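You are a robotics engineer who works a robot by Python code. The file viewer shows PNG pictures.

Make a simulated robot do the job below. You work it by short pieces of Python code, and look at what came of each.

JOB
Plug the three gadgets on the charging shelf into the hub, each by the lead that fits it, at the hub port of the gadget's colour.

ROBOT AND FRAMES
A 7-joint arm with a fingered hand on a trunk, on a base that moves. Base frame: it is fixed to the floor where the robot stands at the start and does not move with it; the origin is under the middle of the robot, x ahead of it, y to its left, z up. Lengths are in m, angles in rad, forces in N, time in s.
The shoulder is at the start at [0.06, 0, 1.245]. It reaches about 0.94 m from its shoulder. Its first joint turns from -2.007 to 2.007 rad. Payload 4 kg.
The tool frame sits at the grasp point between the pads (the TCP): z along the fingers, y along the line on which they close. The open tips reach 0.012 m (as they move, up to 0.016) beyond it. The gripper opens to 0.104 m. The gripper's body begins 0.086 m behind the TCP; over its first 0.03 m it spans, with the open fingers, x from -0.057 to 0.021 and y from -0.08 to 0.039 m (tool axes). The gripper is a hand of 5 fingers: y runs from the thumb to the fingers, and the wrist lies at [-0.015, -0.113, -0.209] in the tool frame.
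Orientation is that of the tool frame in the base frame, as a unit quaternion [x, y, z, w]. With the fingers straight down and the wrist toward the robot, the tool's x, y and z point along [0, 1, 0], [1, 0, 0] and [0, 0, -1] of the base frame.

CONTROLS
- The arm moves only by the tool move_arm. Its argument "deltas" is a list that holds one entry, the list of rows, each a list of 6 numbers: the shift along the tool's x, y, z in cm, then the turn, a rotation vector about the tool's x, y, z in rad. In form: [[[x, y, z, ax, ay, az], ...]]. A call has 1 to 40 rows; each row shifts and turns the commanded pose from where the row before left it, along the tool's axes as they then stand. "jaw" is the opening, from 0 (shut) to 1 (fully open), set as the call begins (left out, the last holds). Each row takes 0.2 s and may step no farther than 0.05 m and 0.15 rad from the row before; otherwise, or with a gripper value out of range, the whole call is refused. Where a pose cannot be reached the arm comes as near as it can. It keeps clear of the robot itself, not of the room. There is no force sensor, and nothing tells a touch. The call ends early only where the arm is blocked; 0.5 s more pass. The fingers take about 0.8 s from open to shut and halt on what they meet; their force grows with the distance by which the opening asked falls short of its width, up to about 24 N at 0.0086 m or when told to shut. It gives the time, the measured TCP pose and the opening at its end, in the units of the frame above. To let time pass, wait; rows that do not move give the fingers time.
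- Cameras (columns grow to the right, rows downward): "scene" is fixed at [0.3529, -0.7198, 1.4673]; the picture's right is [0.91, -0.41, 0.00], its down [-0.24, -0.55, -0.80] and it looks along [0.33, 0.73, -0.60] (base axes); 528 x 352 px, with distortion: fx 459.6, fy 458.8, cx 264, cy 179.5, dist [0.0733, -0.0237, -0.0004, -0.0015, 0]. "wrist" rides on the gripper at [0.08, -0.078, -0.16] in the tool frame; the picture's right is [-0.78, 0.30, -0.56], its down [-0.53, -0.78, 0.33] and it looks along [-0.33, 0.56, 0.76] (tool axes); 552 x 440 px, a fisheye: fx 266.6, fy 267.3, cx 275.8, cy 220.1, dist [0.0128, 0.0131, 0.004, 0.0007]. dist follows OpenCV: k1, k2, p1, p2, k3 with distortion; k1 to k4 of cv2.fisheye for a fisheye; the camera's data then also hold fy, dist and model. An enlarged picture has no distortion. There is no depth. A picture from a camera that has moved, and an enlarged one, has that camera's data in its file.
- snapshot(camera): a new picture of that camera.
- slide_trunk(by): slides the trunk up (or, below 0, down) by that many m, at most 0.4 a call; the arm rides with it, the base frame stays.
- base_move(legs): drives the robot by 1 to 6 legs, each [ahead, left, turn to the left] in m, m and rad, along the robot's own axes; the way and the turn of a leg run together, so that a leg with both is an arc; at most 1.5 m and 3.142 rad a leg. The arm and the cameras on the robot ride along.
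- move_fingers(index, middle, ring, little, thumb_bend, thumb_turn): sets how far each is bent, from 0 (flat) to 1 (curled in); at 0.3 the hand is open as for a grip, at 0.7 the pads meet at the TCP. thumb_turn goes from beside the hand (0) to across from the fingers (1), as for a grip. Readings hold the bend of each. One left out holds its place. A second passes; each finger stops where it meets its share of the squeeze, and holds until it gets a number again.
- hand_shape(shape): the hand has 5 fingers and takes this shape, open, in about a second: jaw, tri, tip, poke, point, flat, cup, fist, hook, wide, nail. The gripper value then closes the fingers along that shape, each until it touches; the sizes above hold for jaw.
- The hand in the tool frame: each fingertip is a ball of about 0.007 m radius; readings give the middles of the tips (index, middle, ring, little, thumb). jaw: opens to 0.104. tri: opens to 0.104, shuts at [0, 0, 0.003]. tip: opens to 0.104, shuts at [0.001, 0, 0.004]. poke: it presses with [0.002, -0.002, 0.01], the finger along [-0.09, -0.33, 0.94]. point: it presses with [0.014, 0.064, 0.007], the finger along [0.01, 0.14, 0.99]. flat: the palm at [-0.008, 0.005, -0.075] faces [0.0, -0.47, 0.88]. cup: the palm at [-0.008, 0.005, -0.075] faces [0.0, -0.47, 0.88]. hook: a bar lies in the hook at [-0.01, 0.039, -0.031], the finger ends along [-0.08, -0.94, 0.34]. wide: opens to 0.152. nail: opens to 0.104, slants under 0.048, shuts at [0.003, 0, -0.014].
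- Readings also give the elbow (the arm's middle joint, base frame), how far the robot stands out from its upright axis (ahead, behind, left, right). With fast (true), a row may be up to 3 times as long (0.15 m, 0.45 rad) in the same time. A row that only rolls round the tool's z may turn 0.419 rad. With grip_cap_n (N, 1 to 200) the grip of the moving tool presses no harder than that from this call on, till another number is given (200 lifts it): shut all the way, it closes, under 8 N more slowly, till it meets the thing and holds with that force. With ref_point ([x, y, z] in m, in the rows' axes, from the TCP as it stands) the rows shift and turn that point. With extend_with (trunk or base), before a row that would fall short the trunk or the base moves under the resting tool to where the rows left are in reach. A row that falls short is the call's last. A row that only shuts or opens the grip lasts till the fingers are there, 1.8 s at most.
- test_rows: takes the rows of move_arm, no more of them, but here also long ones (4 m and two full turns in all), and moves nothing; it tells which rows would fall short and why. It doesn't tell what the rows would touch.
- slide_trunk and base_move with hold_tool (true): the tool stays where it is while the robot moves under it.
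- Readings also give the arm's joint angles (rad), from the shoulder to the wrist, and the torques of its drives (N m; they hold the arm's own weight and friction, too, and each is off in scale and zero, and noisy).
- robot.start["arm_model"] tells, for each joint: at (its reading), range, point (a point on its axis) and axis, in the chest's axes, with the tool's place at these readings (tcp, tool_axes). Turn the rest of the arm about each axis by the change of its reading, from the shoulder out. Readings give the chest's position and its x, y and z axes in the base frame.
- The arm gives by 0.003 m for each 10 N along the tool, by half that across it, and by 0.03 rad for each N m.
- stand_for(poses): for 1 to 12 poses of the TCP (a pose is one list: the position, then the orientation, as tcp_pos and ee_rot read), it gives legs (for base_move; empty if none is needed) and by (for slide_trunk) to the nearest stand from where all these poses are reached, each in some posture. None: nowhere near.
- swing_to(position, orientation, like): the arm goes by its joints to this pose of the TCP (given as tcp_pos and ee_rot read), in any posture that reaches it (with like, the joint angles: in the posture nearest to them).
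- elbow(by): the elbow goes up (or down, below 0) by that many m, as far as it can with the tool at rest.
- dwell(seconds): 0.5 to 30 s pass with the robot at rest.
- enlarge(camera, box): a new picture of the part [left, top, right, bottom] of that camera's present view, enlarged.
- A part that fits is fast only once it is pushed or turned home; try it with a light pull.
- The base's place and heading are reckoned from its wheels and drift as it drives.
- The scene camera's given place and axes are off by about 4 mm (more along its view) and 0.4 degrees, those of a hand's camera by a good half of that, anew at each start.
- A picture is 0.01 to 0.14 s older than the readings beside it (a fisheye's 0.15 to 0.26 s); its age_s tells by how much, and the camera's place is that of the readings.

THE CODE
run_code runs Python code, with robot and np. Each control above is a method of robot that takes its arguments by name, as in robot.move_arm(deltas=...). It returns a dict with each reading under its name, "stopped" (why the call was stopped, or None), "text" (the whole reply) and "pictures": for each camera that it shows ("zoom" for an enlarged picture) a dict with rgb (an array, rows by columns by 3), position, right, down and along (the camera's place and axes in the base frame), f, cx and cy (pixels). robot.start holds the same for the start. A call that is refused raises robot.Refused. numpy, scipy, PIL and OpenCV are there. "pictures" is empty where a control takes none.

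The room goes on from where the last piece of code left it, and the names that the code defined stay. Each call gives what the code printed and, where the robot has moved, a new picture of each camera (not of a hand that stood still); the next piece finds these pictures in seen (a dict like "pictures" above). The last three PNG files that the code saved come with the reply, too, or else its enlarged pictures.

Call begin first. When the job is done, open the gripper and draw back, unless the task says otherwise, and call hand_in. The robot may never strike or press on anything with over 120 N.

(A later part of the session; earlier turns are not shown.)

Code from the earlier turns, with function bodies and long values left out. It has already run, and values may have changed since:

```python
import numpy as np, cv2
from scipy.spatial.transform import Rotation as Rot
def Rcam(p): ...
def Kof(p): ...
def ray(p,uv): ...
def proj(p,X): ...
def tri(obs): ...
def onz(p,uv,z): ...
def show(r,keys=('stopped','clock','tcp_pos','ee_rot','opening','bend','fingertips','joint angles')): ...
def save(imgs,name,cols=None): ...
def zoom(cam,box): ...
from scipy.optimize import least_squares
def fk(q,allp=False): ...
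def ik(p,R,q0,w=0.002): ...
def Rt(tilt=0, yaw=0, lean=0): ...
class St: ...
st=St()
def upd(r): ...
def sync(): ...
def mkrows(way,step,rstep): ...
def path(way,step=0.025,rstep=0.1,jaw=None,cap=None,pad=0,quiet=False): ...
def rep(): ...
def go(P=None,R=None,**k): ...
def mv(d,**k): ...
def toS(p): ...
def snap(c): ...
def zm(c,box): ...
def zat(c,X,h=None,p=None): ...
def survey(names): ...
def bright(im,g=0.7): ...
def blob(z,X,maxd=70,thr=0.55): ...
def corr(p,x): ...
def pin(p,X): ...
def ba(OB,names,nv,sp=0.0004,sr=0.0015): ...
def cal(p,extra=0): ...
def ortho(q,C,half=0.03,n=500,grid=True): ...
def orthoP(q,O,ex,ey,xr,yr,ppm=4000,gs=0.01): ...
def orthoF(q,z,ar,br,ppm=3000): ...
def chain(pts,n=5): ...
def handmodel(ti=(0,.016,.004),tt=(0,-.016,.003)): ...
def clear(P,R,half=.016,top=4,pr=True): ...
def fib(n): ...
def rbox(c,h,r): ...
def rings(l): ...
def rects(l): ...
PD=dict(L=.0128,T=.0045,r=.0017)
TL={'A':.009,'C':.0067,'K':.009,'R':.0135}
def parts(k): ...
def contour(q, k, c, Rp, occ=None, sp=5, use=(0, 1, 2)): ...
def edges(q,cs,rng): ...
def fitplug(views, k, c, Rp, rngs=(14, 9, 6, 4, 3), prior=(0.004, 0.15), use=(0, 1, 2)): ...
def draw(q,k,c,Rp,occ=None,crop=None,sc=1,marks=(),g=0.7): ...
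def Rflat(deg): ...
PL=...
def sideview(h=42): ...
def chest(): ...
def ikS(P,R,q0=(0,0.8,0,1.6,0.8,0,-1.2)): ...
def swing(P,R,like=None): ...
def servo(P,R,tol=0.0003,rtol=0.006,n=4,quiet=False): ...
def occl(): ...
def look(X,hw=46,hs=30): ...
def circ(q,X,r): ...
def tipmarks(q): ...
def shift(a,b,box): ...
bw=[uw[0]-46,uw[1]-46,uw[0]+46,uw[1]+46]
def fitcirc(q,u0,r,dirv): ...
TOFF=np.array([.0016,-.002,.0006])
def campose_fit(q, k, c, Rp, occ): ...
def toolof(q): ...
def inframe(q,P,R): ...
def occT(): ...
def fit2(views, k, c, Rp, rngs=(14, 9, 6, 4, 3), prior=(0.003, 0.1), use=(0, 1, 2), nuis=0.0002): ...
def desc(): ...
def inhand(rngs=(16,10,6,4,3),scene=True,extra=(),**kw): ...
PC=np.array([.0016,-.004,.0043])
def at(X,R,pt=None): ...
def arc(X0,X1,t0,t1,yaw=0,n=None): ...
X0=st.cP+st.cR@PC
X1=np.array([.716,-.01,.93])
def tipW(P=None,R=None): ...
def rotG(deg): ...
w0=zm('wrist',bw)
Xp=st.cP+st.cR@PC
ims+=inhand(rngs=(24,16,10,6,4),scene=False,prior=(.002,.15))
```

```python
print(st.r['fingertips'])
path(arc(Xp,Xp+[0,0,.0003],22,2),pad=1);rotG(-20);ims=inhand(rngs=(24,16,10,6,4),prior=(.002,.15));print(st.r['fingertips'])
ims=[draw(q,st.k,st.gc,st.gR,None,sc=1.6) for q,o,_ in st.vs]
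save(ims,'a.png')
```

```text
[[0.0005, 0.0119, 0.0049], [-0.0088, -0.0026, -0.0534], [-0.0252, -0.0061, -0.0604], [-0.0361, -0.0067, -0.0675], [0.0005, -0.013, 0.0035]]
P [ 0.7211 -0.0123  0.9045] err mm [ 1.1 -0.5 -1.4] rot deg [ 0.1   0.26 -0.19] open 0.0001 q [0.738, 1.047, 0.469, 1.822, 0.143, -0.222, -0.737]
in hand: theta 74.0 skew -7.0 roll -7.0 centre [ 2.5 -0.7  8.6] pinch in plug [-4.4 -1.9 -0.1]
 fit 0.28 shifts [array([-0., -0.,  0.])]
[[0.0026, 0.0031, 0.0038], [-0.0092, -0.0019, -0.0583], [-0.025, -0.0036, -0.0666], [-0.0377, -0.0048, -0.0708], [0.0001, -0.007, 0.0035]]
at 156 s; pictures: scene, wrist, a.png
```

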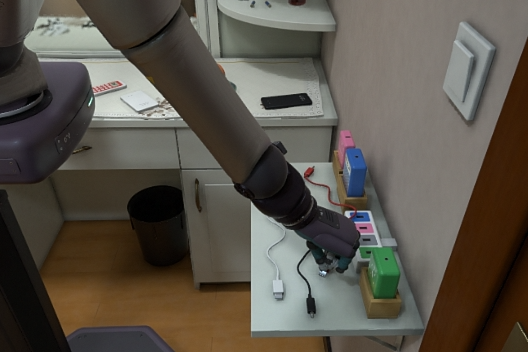

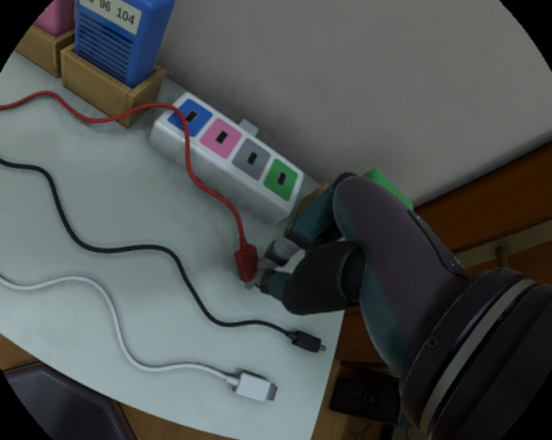

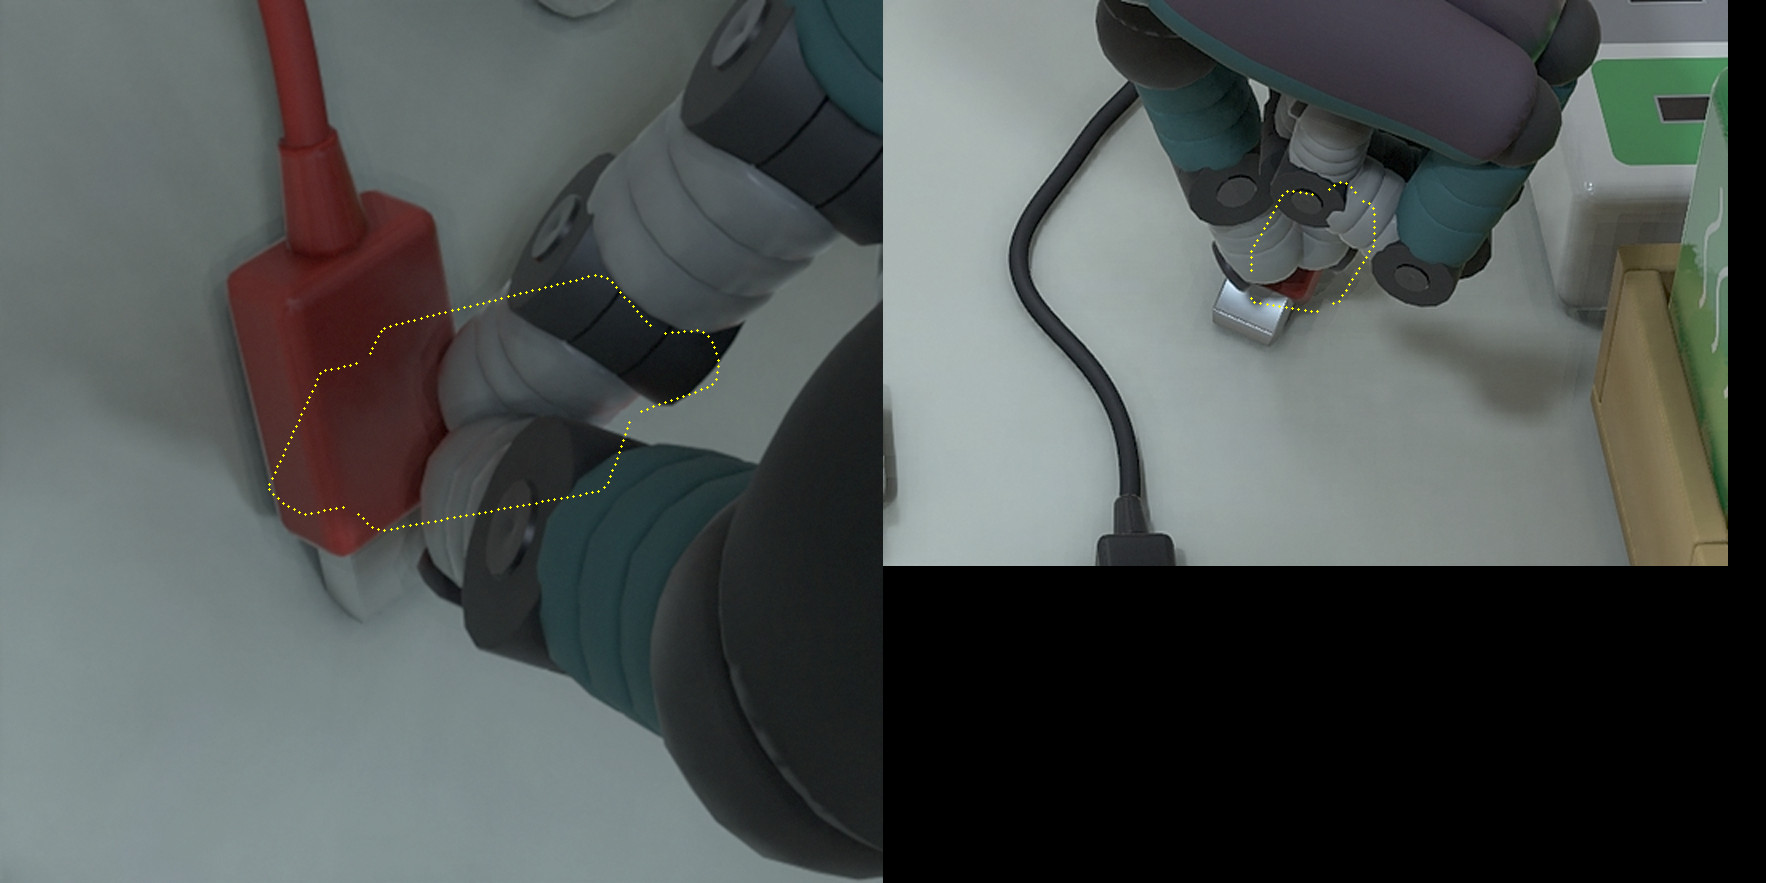

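```python
mv([0,-.006,.02],step=.006);mv([0,0,.06],jaw=.26)
go([0.68,0.0,1.05],Rt(0));robot.dwell(seconds=1)
z=zm('scene',[230,140,440,340]);pw=cal(snap('wrist'))
save([orthoF(pw,0.884,(0.58,0.82),(-0.13,0.33)),bright(z['rgb'])],'a.png',1)
```

```text
P [ 0.7197 -0.0198  0.9253] err mm [-0.3 -2.1 -0.6] rot deg [ 0.1   0.26 -0.19] open 0.0001 q [0.756, 0.993, 0.475, 1.834, 0.145, -0.178, -0.73]
P [ 0.7204 -0.0176  0.985 ] err mm [ 0.4  0.2 -0.9] rot deg [ 0.1   0.26 -0.19] open 0.0277 q [0.742, 0.82, 0.466, 1.876, 0.188, -0.07, -0.688]
P [ 0.6803 -0.0011  1.051 ] err mm [ 0.3 -1.1  1. ] rot deg [ 0.22  0.13 -0.36] open 0.028 q [0.747, 0.56, 0.478, 2.044, 0.23, -0.016, -0.635]
at 161 s; pictures: scene, wrist, a.png
```

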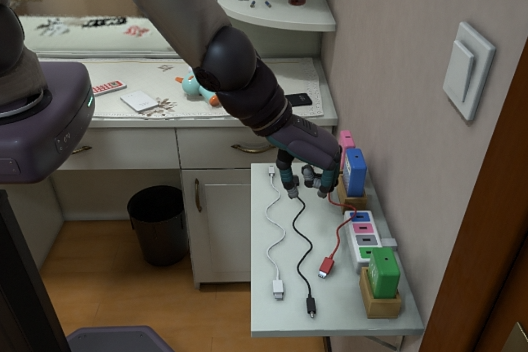

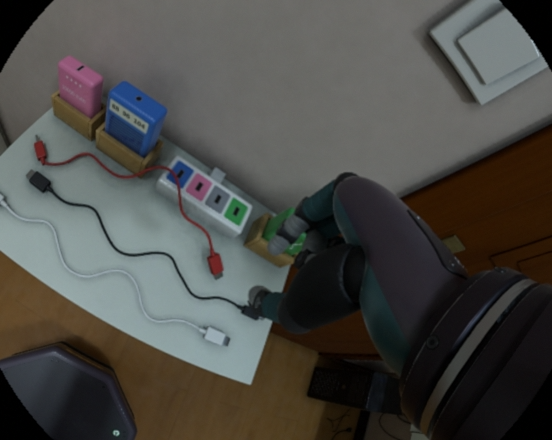

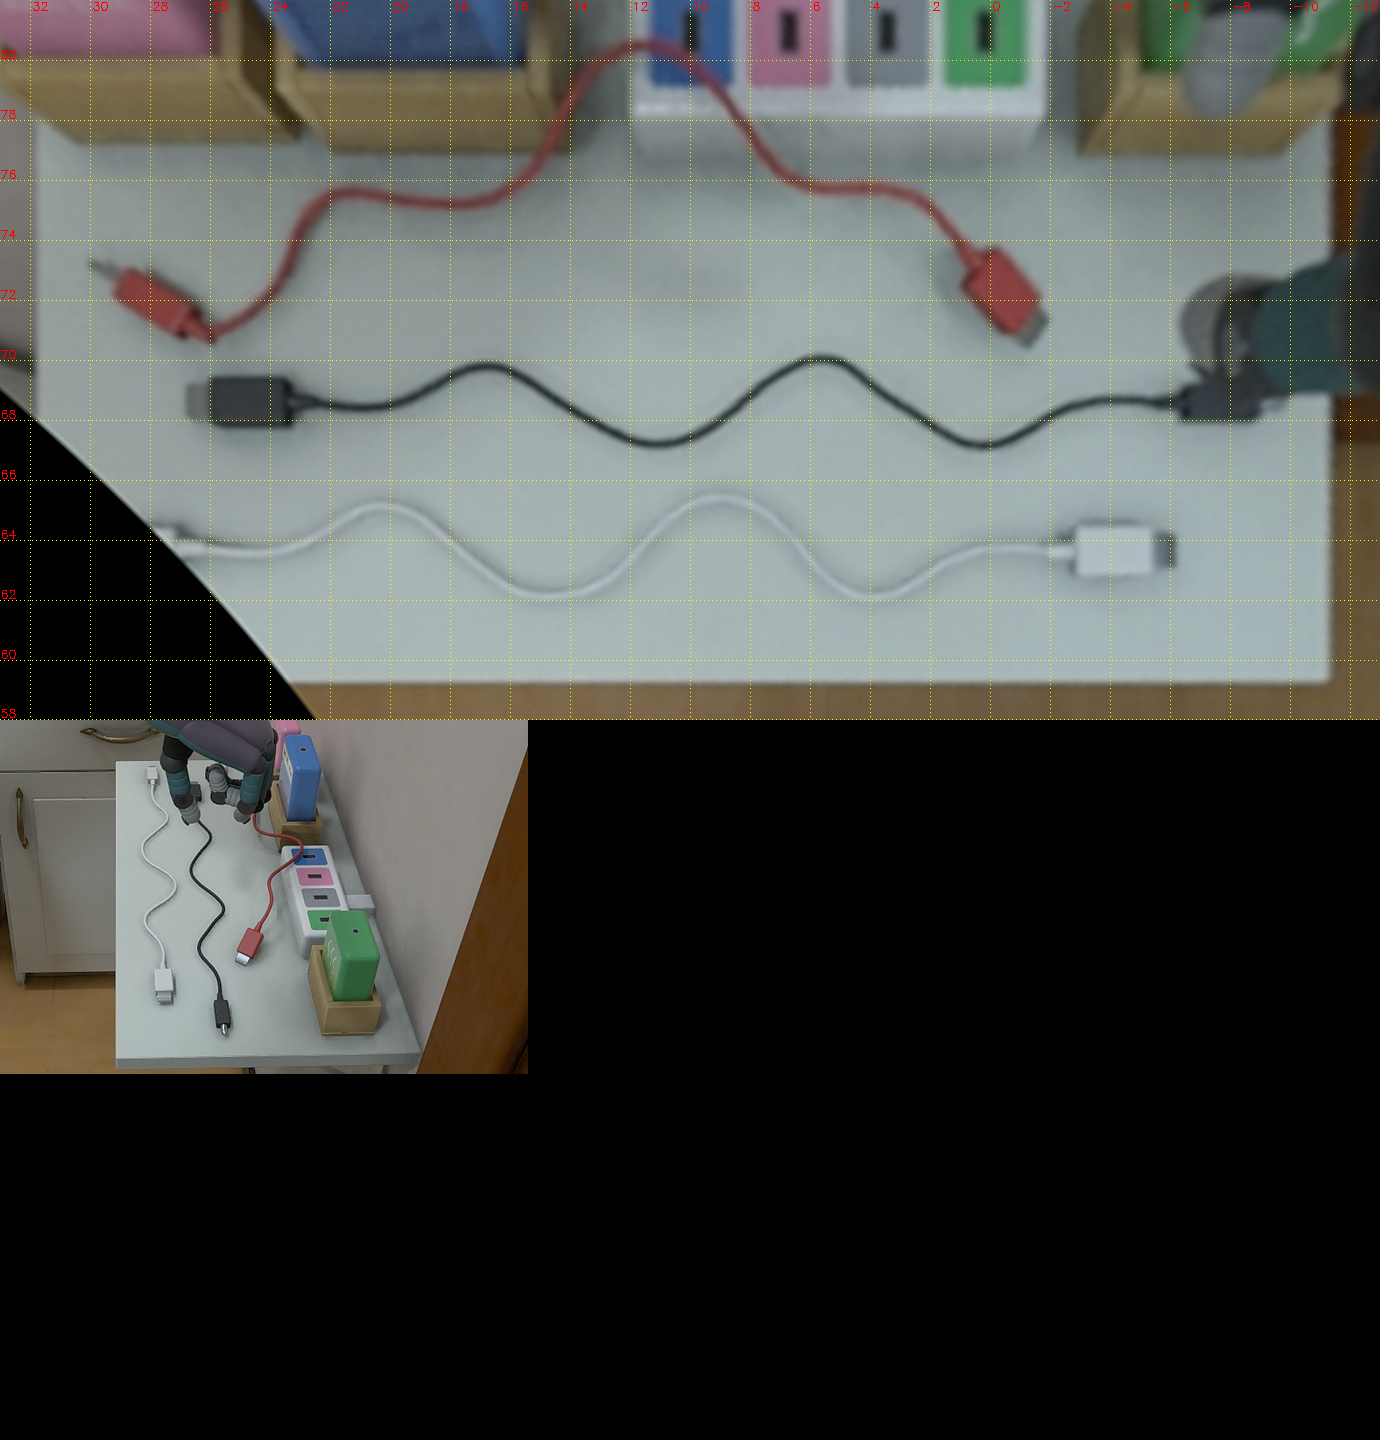

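```python
def findplug(k,c,Rp,views=None,rngs=(30,22,15,9,6,4,3),prior=(.006,.3),show=True):
    vs=views or look(c)
    c,Rp,sh,e=fit2([(q,o,1 if q['f']<2000 and q['rgb'].shape[0]==552 else 0) for q,o in vs],k,c,Rp,rngs,prior)
    print('plug',c,'yaw,pitch,roll',Rot.from_matrix(Rp).as_euler('ZYX',degrees=True).round(1),'fit',round(e,2),[(1000*s).round(1) for s in sh])
    return c,Rp,[draw(q,k,c+s,Rp,o,crop=140,sc=1.8) for (q,o),s in zip(vs,sh)]
go([0.66,-0.07,1.03],Rt(-20))
c,Rp,ims=findplug('A',np.array([.721,-.003,.886]),Rflat(-122));PL['rA']=(c,Rp)
go([0.66,0.19,1.03],Rt(0))
upd(robot.dwell(seconds=.5));vw=(cal(zat('wrist',[.718,.28,.886])),None)
go([0.60,0.12,1.10],Rt(0))
upd(robot.dwell(seconds=.5));vs_=(cal(zat('scene',[.718,.28,.886])),None)
c,Rp,im2=findplug('R',np.array([.718,.279,.886]),Rflat(58),[vw,vs_]);PL['rB']=(c,Rp)
save(ims+im2,'a.png',2)
```

```text
P [ 0.6613 -0.0694  1.0285] err mm [ 1.3  0.6 -1.5] rot deg [ 0.09  0.15 -0.33] open 0.028 q [0.424, 0.559, 0.077, 2.11, 0.305, -0.26, -0.812]
plug [ 0.7188 -0.0019  0.892 ] yaw,pitch,roll [-124.7   30.7   -2.9] fit 0.29 [array([ 0.1, -0. , -0. ]), array([0., 0., 0.])]
P [0.6613 0.1893 1.0296] err mm [ 1.3 -0.7 -0.4] rot deg [-0.03  0.16 -0.52] open 0.028 q [-0.087, 0.513, 0.129, 2.154, 0.831, -0.236, -0.688]
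P [0.6015 0.1216 1.1005] err mm [1.5 1.6 0.5] rot deg [ 0.03  0.25 -0.36] open 0.028 q [0.063, 0.161, 0.056, 2.344, 0.723, -0.007, -0.728]
plug [0.7177 0.2782 0.8845] yaw,pitch,roll [57.8 -0.1  2.1] fit 0.24 [array([-0.3, -0. , -0.1]), array([0., 0., 0.])]
at 168 s; pictures: scene, wrist, a.png
```

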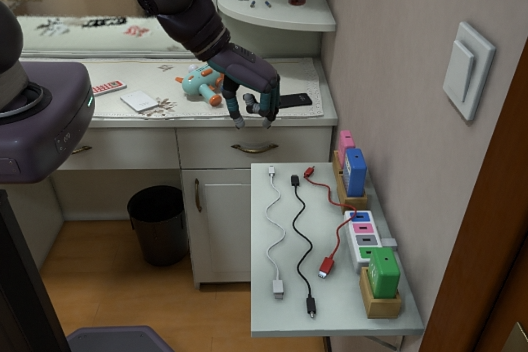

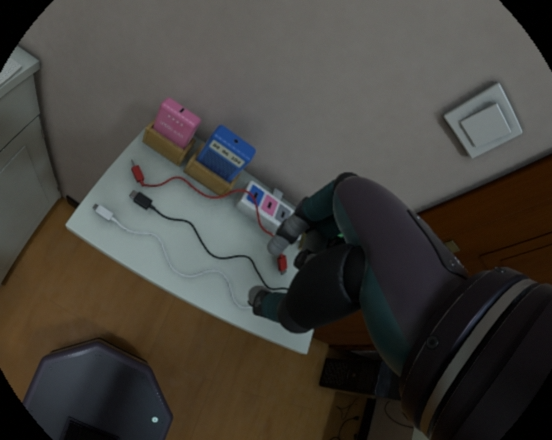

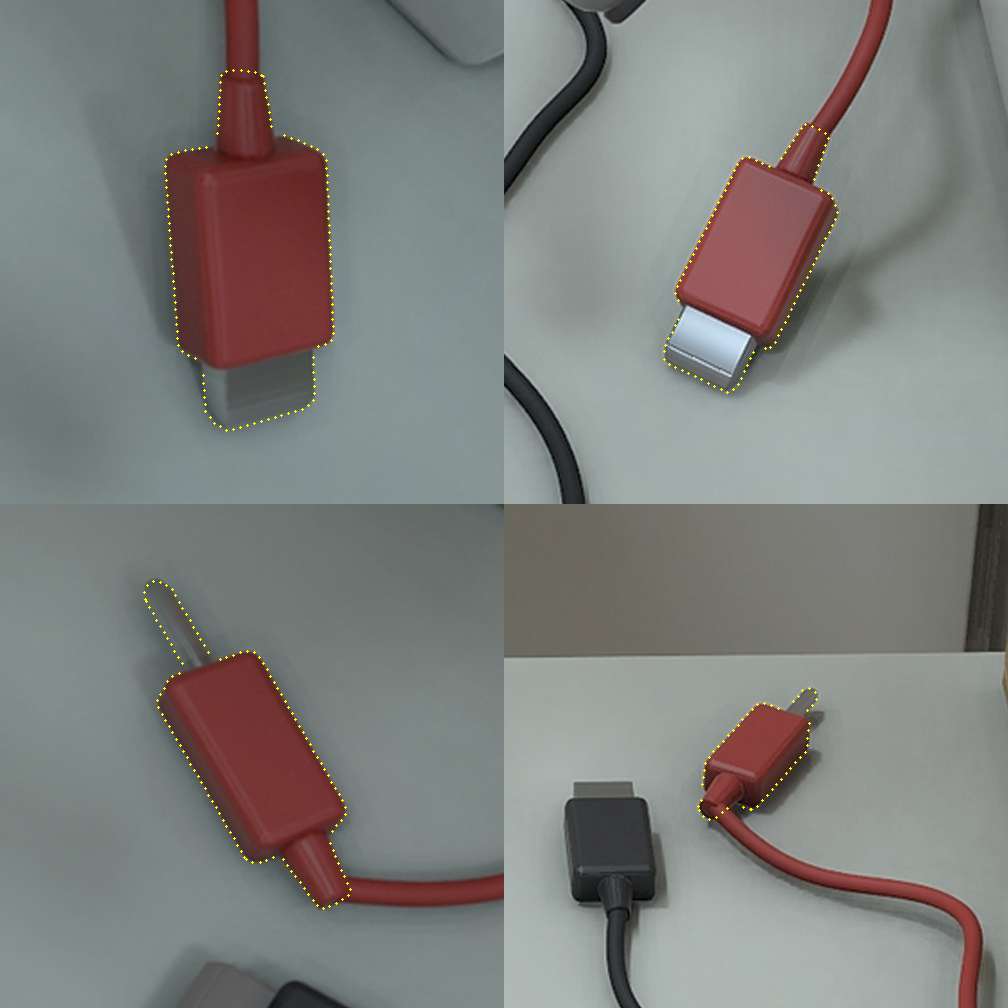

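```python
PC=np.array([.0016,-.0032,.0043])
c,Rp=PL['rA'];Xg=c+Rp@[-.002,0,-.0002]
for t in(-30,-38,-45,-50):
    R=Rt(t,-34.7);print(t,end='');clear(at(Xg,R),R,.021,5)
Rg=Rt(-42,-34.7);print(ikS(at(Xg,Rg),Rg,st.r['joint angles']))
```

```text
-30 clear [(3.0, 'index', 'hub'), (6.7, 'index', 'shelf'), (7.3, 'thumb', 'shelf'), (12.7, 'cam', 'blue'), (14.9, 'mid', 'hg')]
-38 clear [(-0.3, 'index', 'hub'), (2.3, 'cam', 'blue'), (6.9, 'index', 'shelf'), (7.4, 'thumb', 'shelf'), (12.4, 'mid', 'hub')]
-45 clear [(-3.3, 'index', 'hub'), (-2.9, 'cam', 'blue'), (7.0, 'index', 'shelf'), (7.4, 'thumb', 'shelf'), (9.8, 'mid', 'hub')]
-50 clear [(-5.7, 'cam', 'blue'), (-5.6, 'index', 'hub'), (-0.8, 'cam', 'hb'), (7.1, 'index', 'shelf'), (7.4, 'thumb', 'shelf')]
(array([ 0.0212,  1.209 ,  0.2103,  1.4752,  1.6362, -1.104 , -1.5392]), np.float64(3.646322447544696e-06), array([0.55  , 0.1008, 1.3696]))
at 168 s; pictures: none, as the robot has not moved
```

```python
Rg=Rt(-25,-34.7);Pg=at(Xg,Rg);clear(Pg,Rg,.021,4)
go(Pg+[-.02,0,.12],Rg);go(Pg+[-.003,-.006,.035],Rg,step=.015);go(Pg+[0,-.002,.008],Rg,step=.006)
def toG(c,Rp): st.gc=st.R.T@(c-st.P);st.gR=st.R.T@Rp
upd(robot.dwell(seconds=.5));st.k='A';toG(c,Rp);ims=inhand()
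save([draw(q,st.k,st.gc,st.gR,None,sc=1.6) for q,o,_ in st.vs],'a.png')
```

```text
clear [(4.7, 'index', 'hub'), (6.6, 'index', 'shelf'), (7.2, 'thumb', 'shelf'), (15.1, 'mid', 'hg')]
P [ 0.7032 -0.0022  1.0153] err mm [ 0.5 -0.3 -2.2] rot deg [ 0.24  0.03 -0.35] open 0.028 q [-0.867, 1.257, -1.21, 1.819, 0.899, 0.454, -0.059]
P [ 0.7202 -0.0071  0.9316] err mm [ 0.6  0.7 -0.9] rot deg [-0.02 -0.01 -0.28] open 0.028 q [-0.773, 1.415, -1.072, 1.702, 0.949, 0.361, 0.019]
P [ 0.7234 -0.0035  0.9037] err mm [ 0.7  0.3 -1.8] rot deg [ 0.07 -0.08 -0.17] open 0.028 q [-0.766, 1.471, -1.044, 1.667, 0.96, 0.342, 0.059]
in hand: theta 124.0 skew 0.7 roll 0.8 centre [ 6.4 -5.5 11.2] pinch in plug [-3.2  3.5  8. ]
 fit 0.41 shifts [array([-0.5, -1.3,  0.3])]
at 175 s; pictures: scene, wrist, a.png
```

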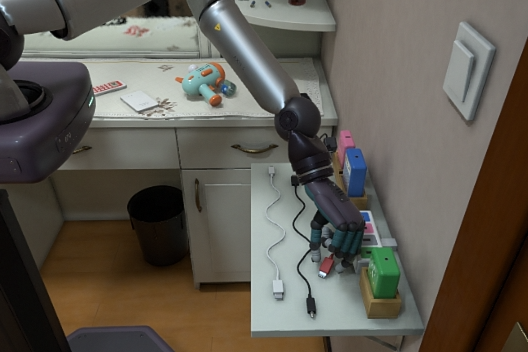

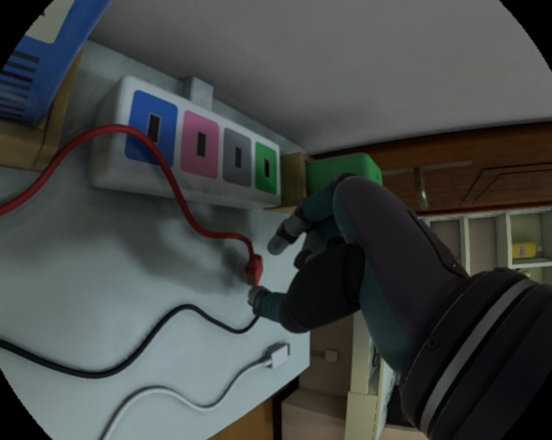

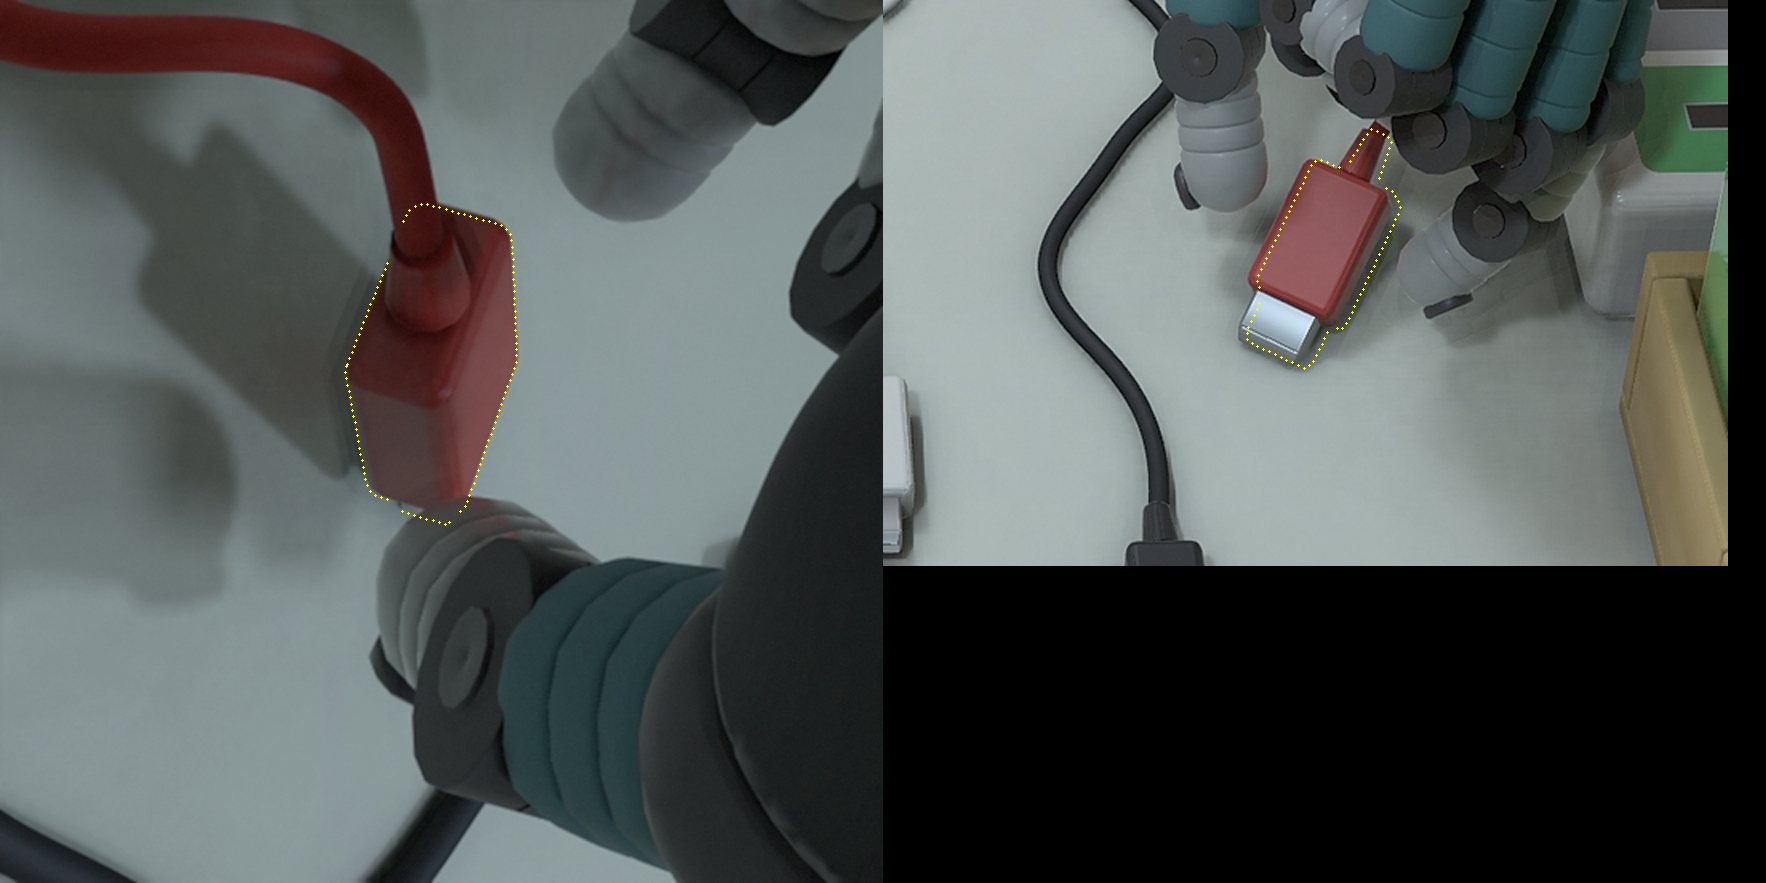

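```python
def tipsW(qT,drawon=None,sc=1):
    ft=np.array(st.r['fingertips']);out=[]
    for j,r,dv in((0,.0065,(-.75,.65)),(4,.0073,(-.6,-.8))):
        X=ft[j]+TOFF;dist=(X-qT['position'])@qT['along'];rp=r*qT['f']/dist;u=pin(qT,X)
        t=np.linspace(0,2*np.pi,72,endpoint=False);nn=np.stack([np.cos(t),np.sin(t)],1);nn=nn[nn@np.array(dv)>0.2]
        for rng in(14,8,5,3):
            e,wt=edges(qT,[(None,u+rp*n,n) for n in nn],rng)
            u=least_squares(lambda x:np.r_[(np.linalg.norm(e-x,axis=1)-rp)*wt,(x-u)*.05],u,loss='cauchy',f_scale=max(1,rng/4)).x
        o,d=ray(qT,u);out.append(o+d*((X-o)@d))
        if drawon is not None: cv2.circle(drawon,tuple(np.round(u*sc).astype(int)),int(rp*sc),(0,255,255),1)
    return np.array(out)
def pinchcheck(**kw):
    inhand(**kw);ims=[draw(q,st.k,st.gc,st.gR,None,sc=1.6) for q,o,_ in st.vs]
    T=tipsW(st.vs[0][0],ims[0],1.6);tp=(T-st.gc)@st.gR;print(' tips tool',(1000*T).round(1).tolist(),'in plug',(1000*tp).round(1).tolist());return tp.mean(0),ims
want=np.array([-.002,0,-.0002])
m,ims=pinchcheck(rngs=(6,4,3));d=st.R@st.gR@(want-m);print(d)
mv(d,step=.003);st.gc=st.gc-st.R.T@d
m,ims=pinchcheck();print(m)
save(ims,'a.png')
```

```text
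in hand: theta 124.0 skew 0.8 roll 0.7 centre [ 6.4 -5.5 11.2] pinch in plug [-3.2  3.5  8. ]
 fit 0.44 shifts [array([-0.5, -1.2,  0.3])]
 tips tool [[-0.3, 18.0, 4.8], [0.2, -23.6, 3.3]] in plug [[-1.2, 23.4, 9.4], [-3.4, -18.1, 9.4]]
[ 0.0004  0.0054 -0.0083]
P [0.7246 0.001  0.8963] err mm [ 1.6 -0.5 -0.8] rot deg [ 0.07  0.06 -0.31] open 0.028 q [-0.773, 1.494, -1.04, 1.655, 0.963, 0.346, 0.082]
in hand: theta 124.2 skew 0.1 roll 0.8 centre [-1.  -3.   5.8] pinch in plug [-2.9  1.  -1.2]
 fit 0.41 shifts [array([-0.1, -0.2,  0. ])]
 tips tool [[-0.4, 17.9, 4.8], [0.1, -23.6, 3.3]] in plug [[-1.2, 20.9, 0.3], [-2.8, -20.7, 0.2]]
[-0.002   0.0001  0.0003]
at 177 s; pictures: scene, wrist, a.png
```

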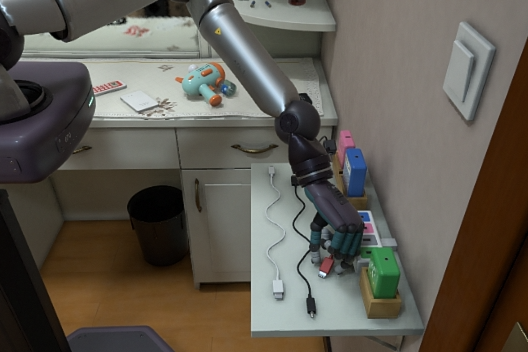

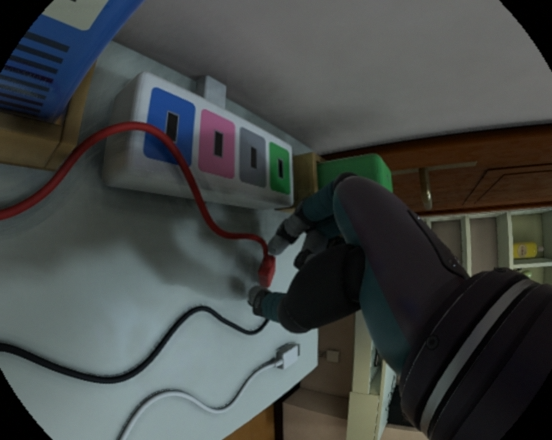

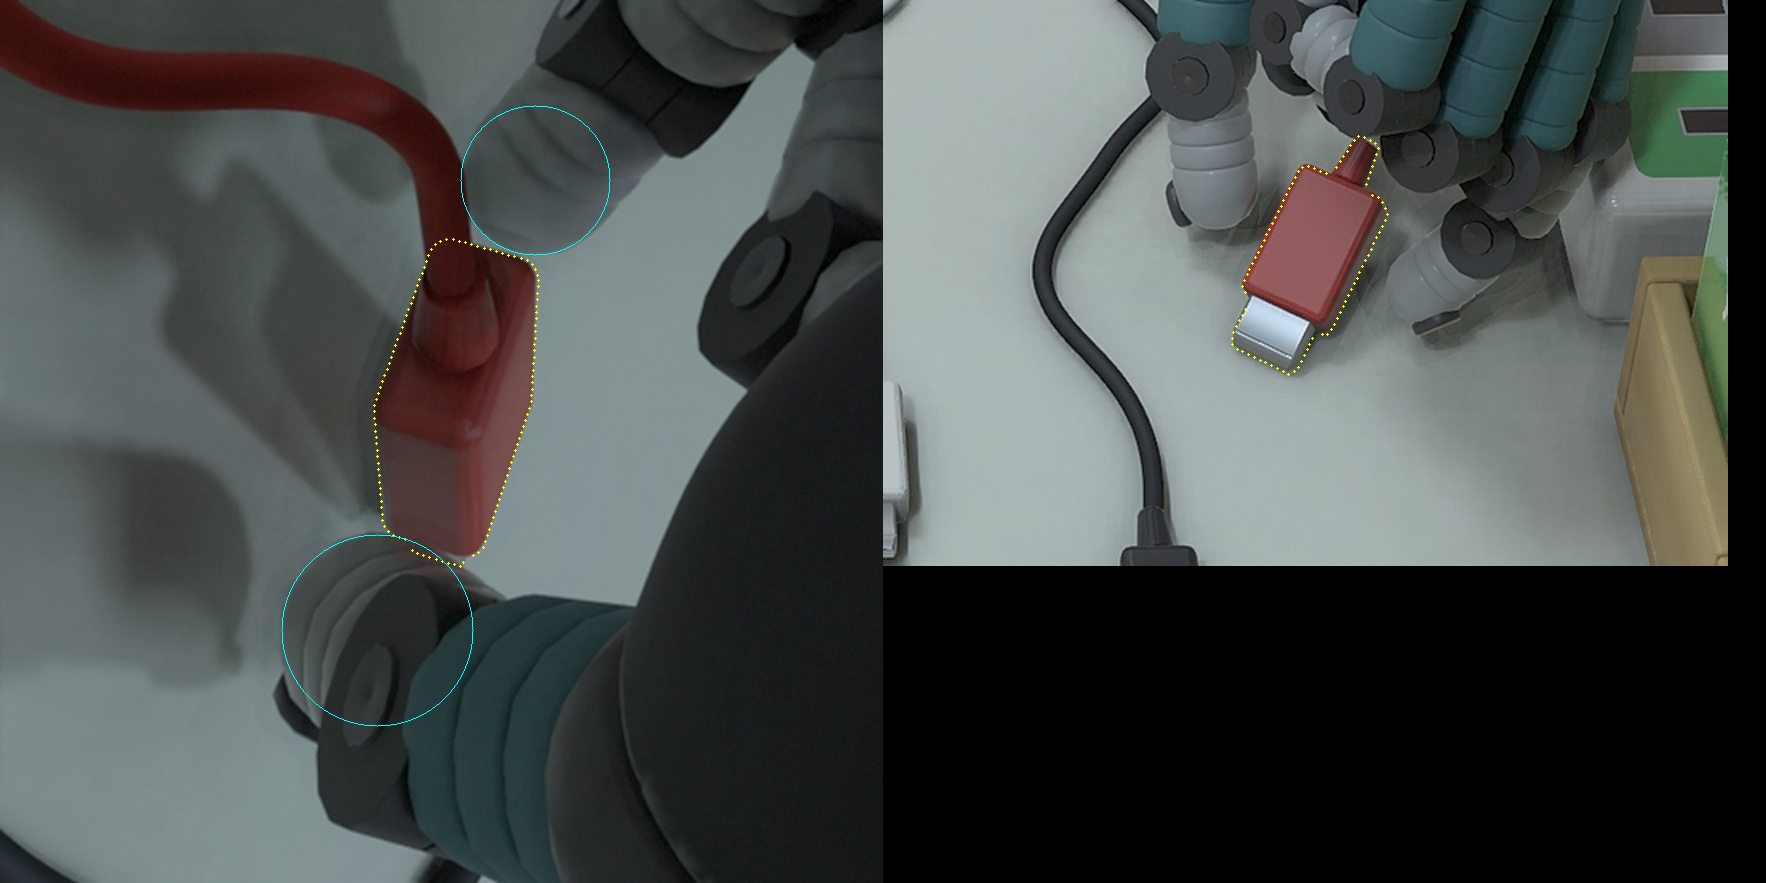

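```python
TOFF=np.array([.0003,-.002,.0006]);PC=np.array([0,-.003,.0043])
go(jaw=.19,pad=2,quiet=True);m,ims=pinchcheck(rngs=(8,5,3));print(m,st.r['opening'])
if abs(m[2])<.001:
    go(jaw=0,cap=10,pad=3,quiet=True);m,im2=pinchcheck();print(m,st.r['opening'],st.r['fingertips']);ims+=im2
save(ims,'a.png',2)
```

```text
in hand: theta 125.1 skew -1.0 roll 1.3 centre [-1.4 -2.2  5.8] pinch in plug [-2.4  0.1 -0.4]
 fit 0.4 shifts [array([-0.1, -0.3,  0. ])]
 tips tool [[0.7, 11.4, 4.9], [0.1, -16.1, 3.2]] in plug [[-2.2, 13.5, -0.9], [-2.8, -14.0, 0.1]]
[-0.0025 -0.0002 -0.0004] 0.0187
in hand: theta 125.7 skew -0.9 roll 3.6 centre [-1.5 -1.7  6. ] pinch in plug [-2.6 -0.3 -0.4]
 fit 0.41 shifts [array([-0. , -0.1, -0. ])]
 tips tool [[1.4, 11.9, 4.3], [0.3, -15.1, 2.2]] in plug [[-3.3, 13.6, -0.5], [-3.9, -13.5, -0.1]]
[-0.0036  0.0001 -0.0003] 0.017 [[0.0016, 0.0141, 0.0038], [-0.0081, -0.0018, -0.0591], [-0.025, -0.0052, -0.0654], [-0.037, -0.0058, -0.0702], [-0.0006, -0.0139, 0.0016]]
at 181 s; pictures: scene, wrist, a.png
```

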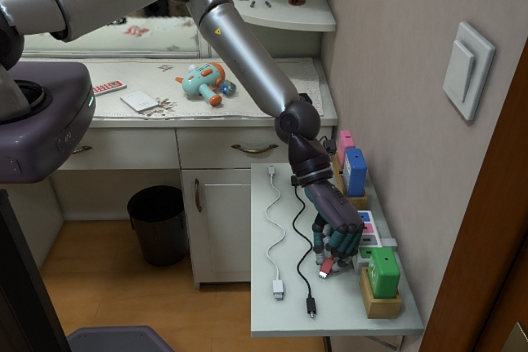

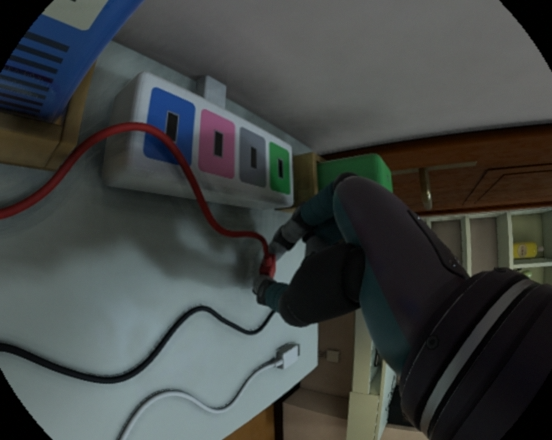

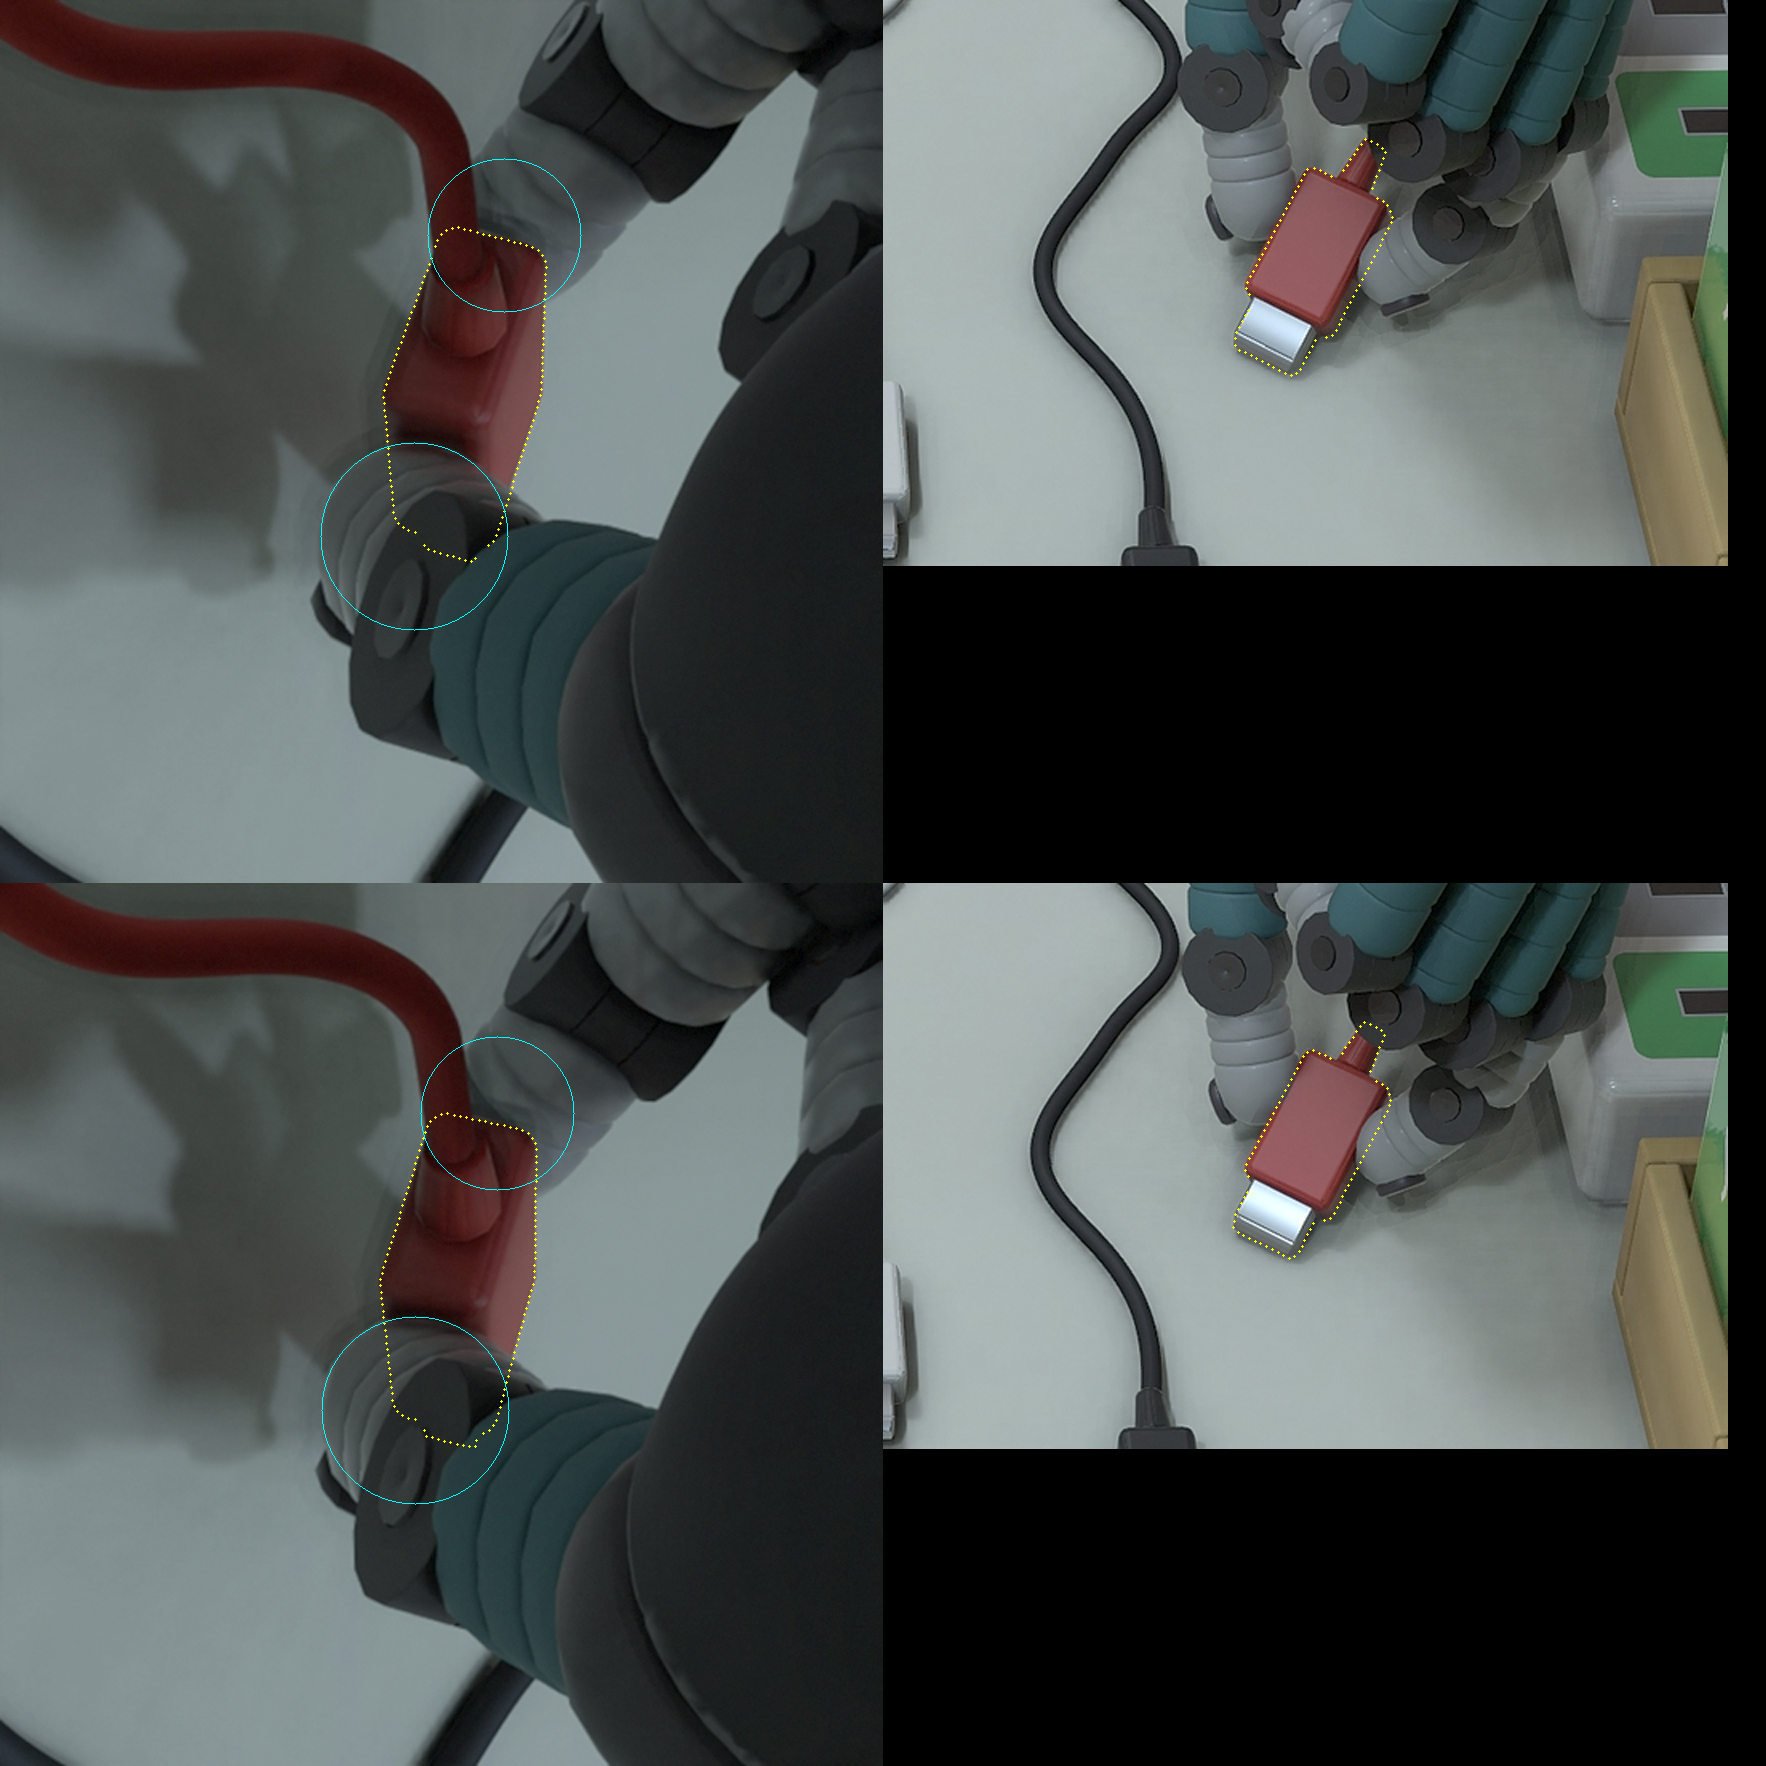

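```python
PC=np.array([.0008,-.0016,.0033])
def arc2(X0,X1,A0,A1,n=None):
    A0=np.array(A0,float);A1=np.array(A1,float);n=n or max(2,int(np.abs(A1-A0).max()/4));out=[]
    for s in np.linspace(0,1,n+1)[1:]:
        R=Rt(*(A0+(A1-A0)*s));out.append((at(np.array(X0)*(1-s)+np.array(X1)*s,R),R))
    return out
def Xc(): return st.cP+st.cR@PC
mv([-.003,-.004,.02],step=.005)
path(arc2(Xc(),[.716,-.025,.925],(-25,-34.7),(0,0))+arc2([.716,-.025,.925],[.716,-.025,.92],(0,0),(50,0)))
m,ims=pinchcheck(scene=False,prior=(.0007,.1));print(tipW(),tipW(st.cP,st.cR))
save(ims,'a.png')
```

```text
P [ 0.7211 -0.0028  0.9168] err mm [ 1.1 -0.4 -0.3] rot deg [ 0.07  0.06 -0.31] open 0.0153 q [-0.78, 1.456, -1.065, 1.688, 0.981, 0.358, 0.028]
P [ 0.7184 -0.0269  0.92  ] err mm [ 0.8  1.1 -1.5] rot deg [ 0.22  0.14 -0.47] open 0.015 q [1.339, 1.642, 1.047, 1.436, -0.199, 0.574, -0.62]
in hand: theta 128.6 skew -0.1 roll 1.8 centre [-1.1 -2.   6.6] pinch in plug [-2.8  0.   0.5]
 fit 0.17 shifts []
 tips tool [[0.8, 12.8, 3.1], [0.1, -14.6, 3.9]] in plug [[-3.9, 14.8, 1.2], [-2.8, -12.6, 0.4]]
[ 0.7163 -0.0181  0.8936] [ 0.7155 -0.0194  0.8951]
at 188 s; pictures: scene, wrist, a.png
```

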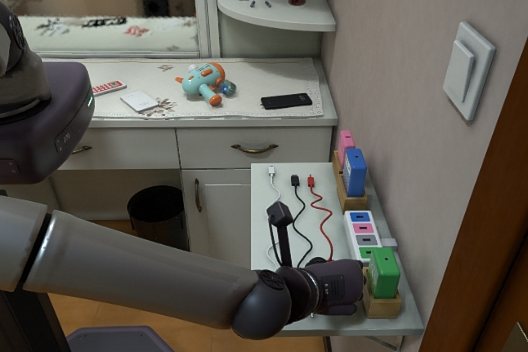

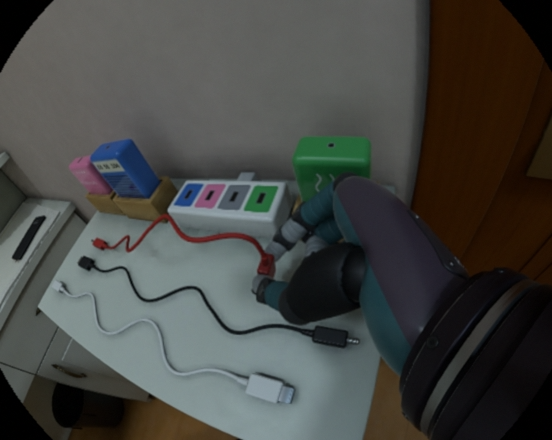

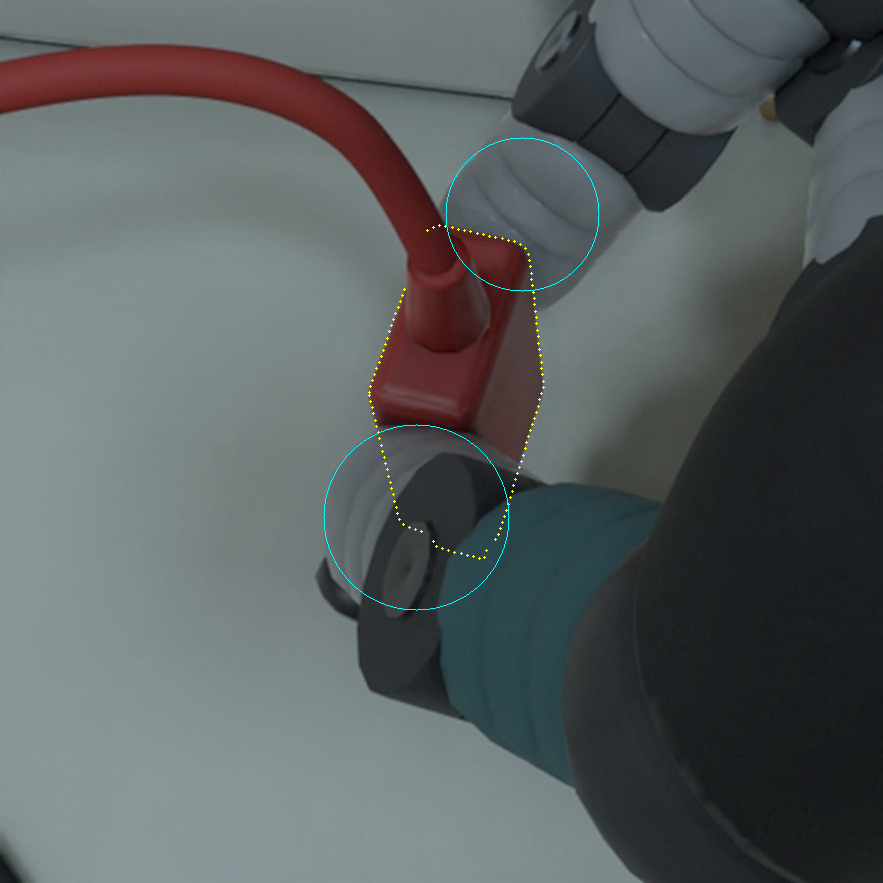

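```python
path(arc2(Xc(),[.716,-.025,.908],(50,0),(53,0),n=3),step=.005,quiet=True)
path(arc2(Xc(),[.716,-.025,.9058],(53,0),(53,0),n=2)+arc2([.716,-.025,.9058],[.716,-.032,.9028],(53,0),(51,0),n=6),pad=1)
rotG(-14);m,ims=pinchcheck(rngs=(24,16,10,6,4),scene=False,prior=(.0007,.15));print(tipW(),tipW(st.cP,st.cR))
save(ims,'a.png')
```

```text
P [ 0.7175 -0.0357  0.903 ] err mm [-0.1 -0.7 -1.3] rot deg [ 0.45  0.06 -0.15] open 0.0166 q [1.339, 1.695, 1.047, 1.372, -0.197, 0.623, -0.658]
in hand: theta 115.7 skew -7.8 roll -0.6 centre [-0.3 -2.   7.9] pinch in plug [-3.6 -0.5  1.1]
 fit 0.3 shifts []
 tips tool [[1.0, 13.2, 3.0], [1.1, -14.5, 2.9]] in plug [[-7.0, 14.4, 0.8], [-3.4, -13.0, 1.0]]
[ 0.7127 -0.0204  0.8783] [ 0.7126 -0.0199  0.8795]
at 192 s; pictures: scene, wrist, a.png
```

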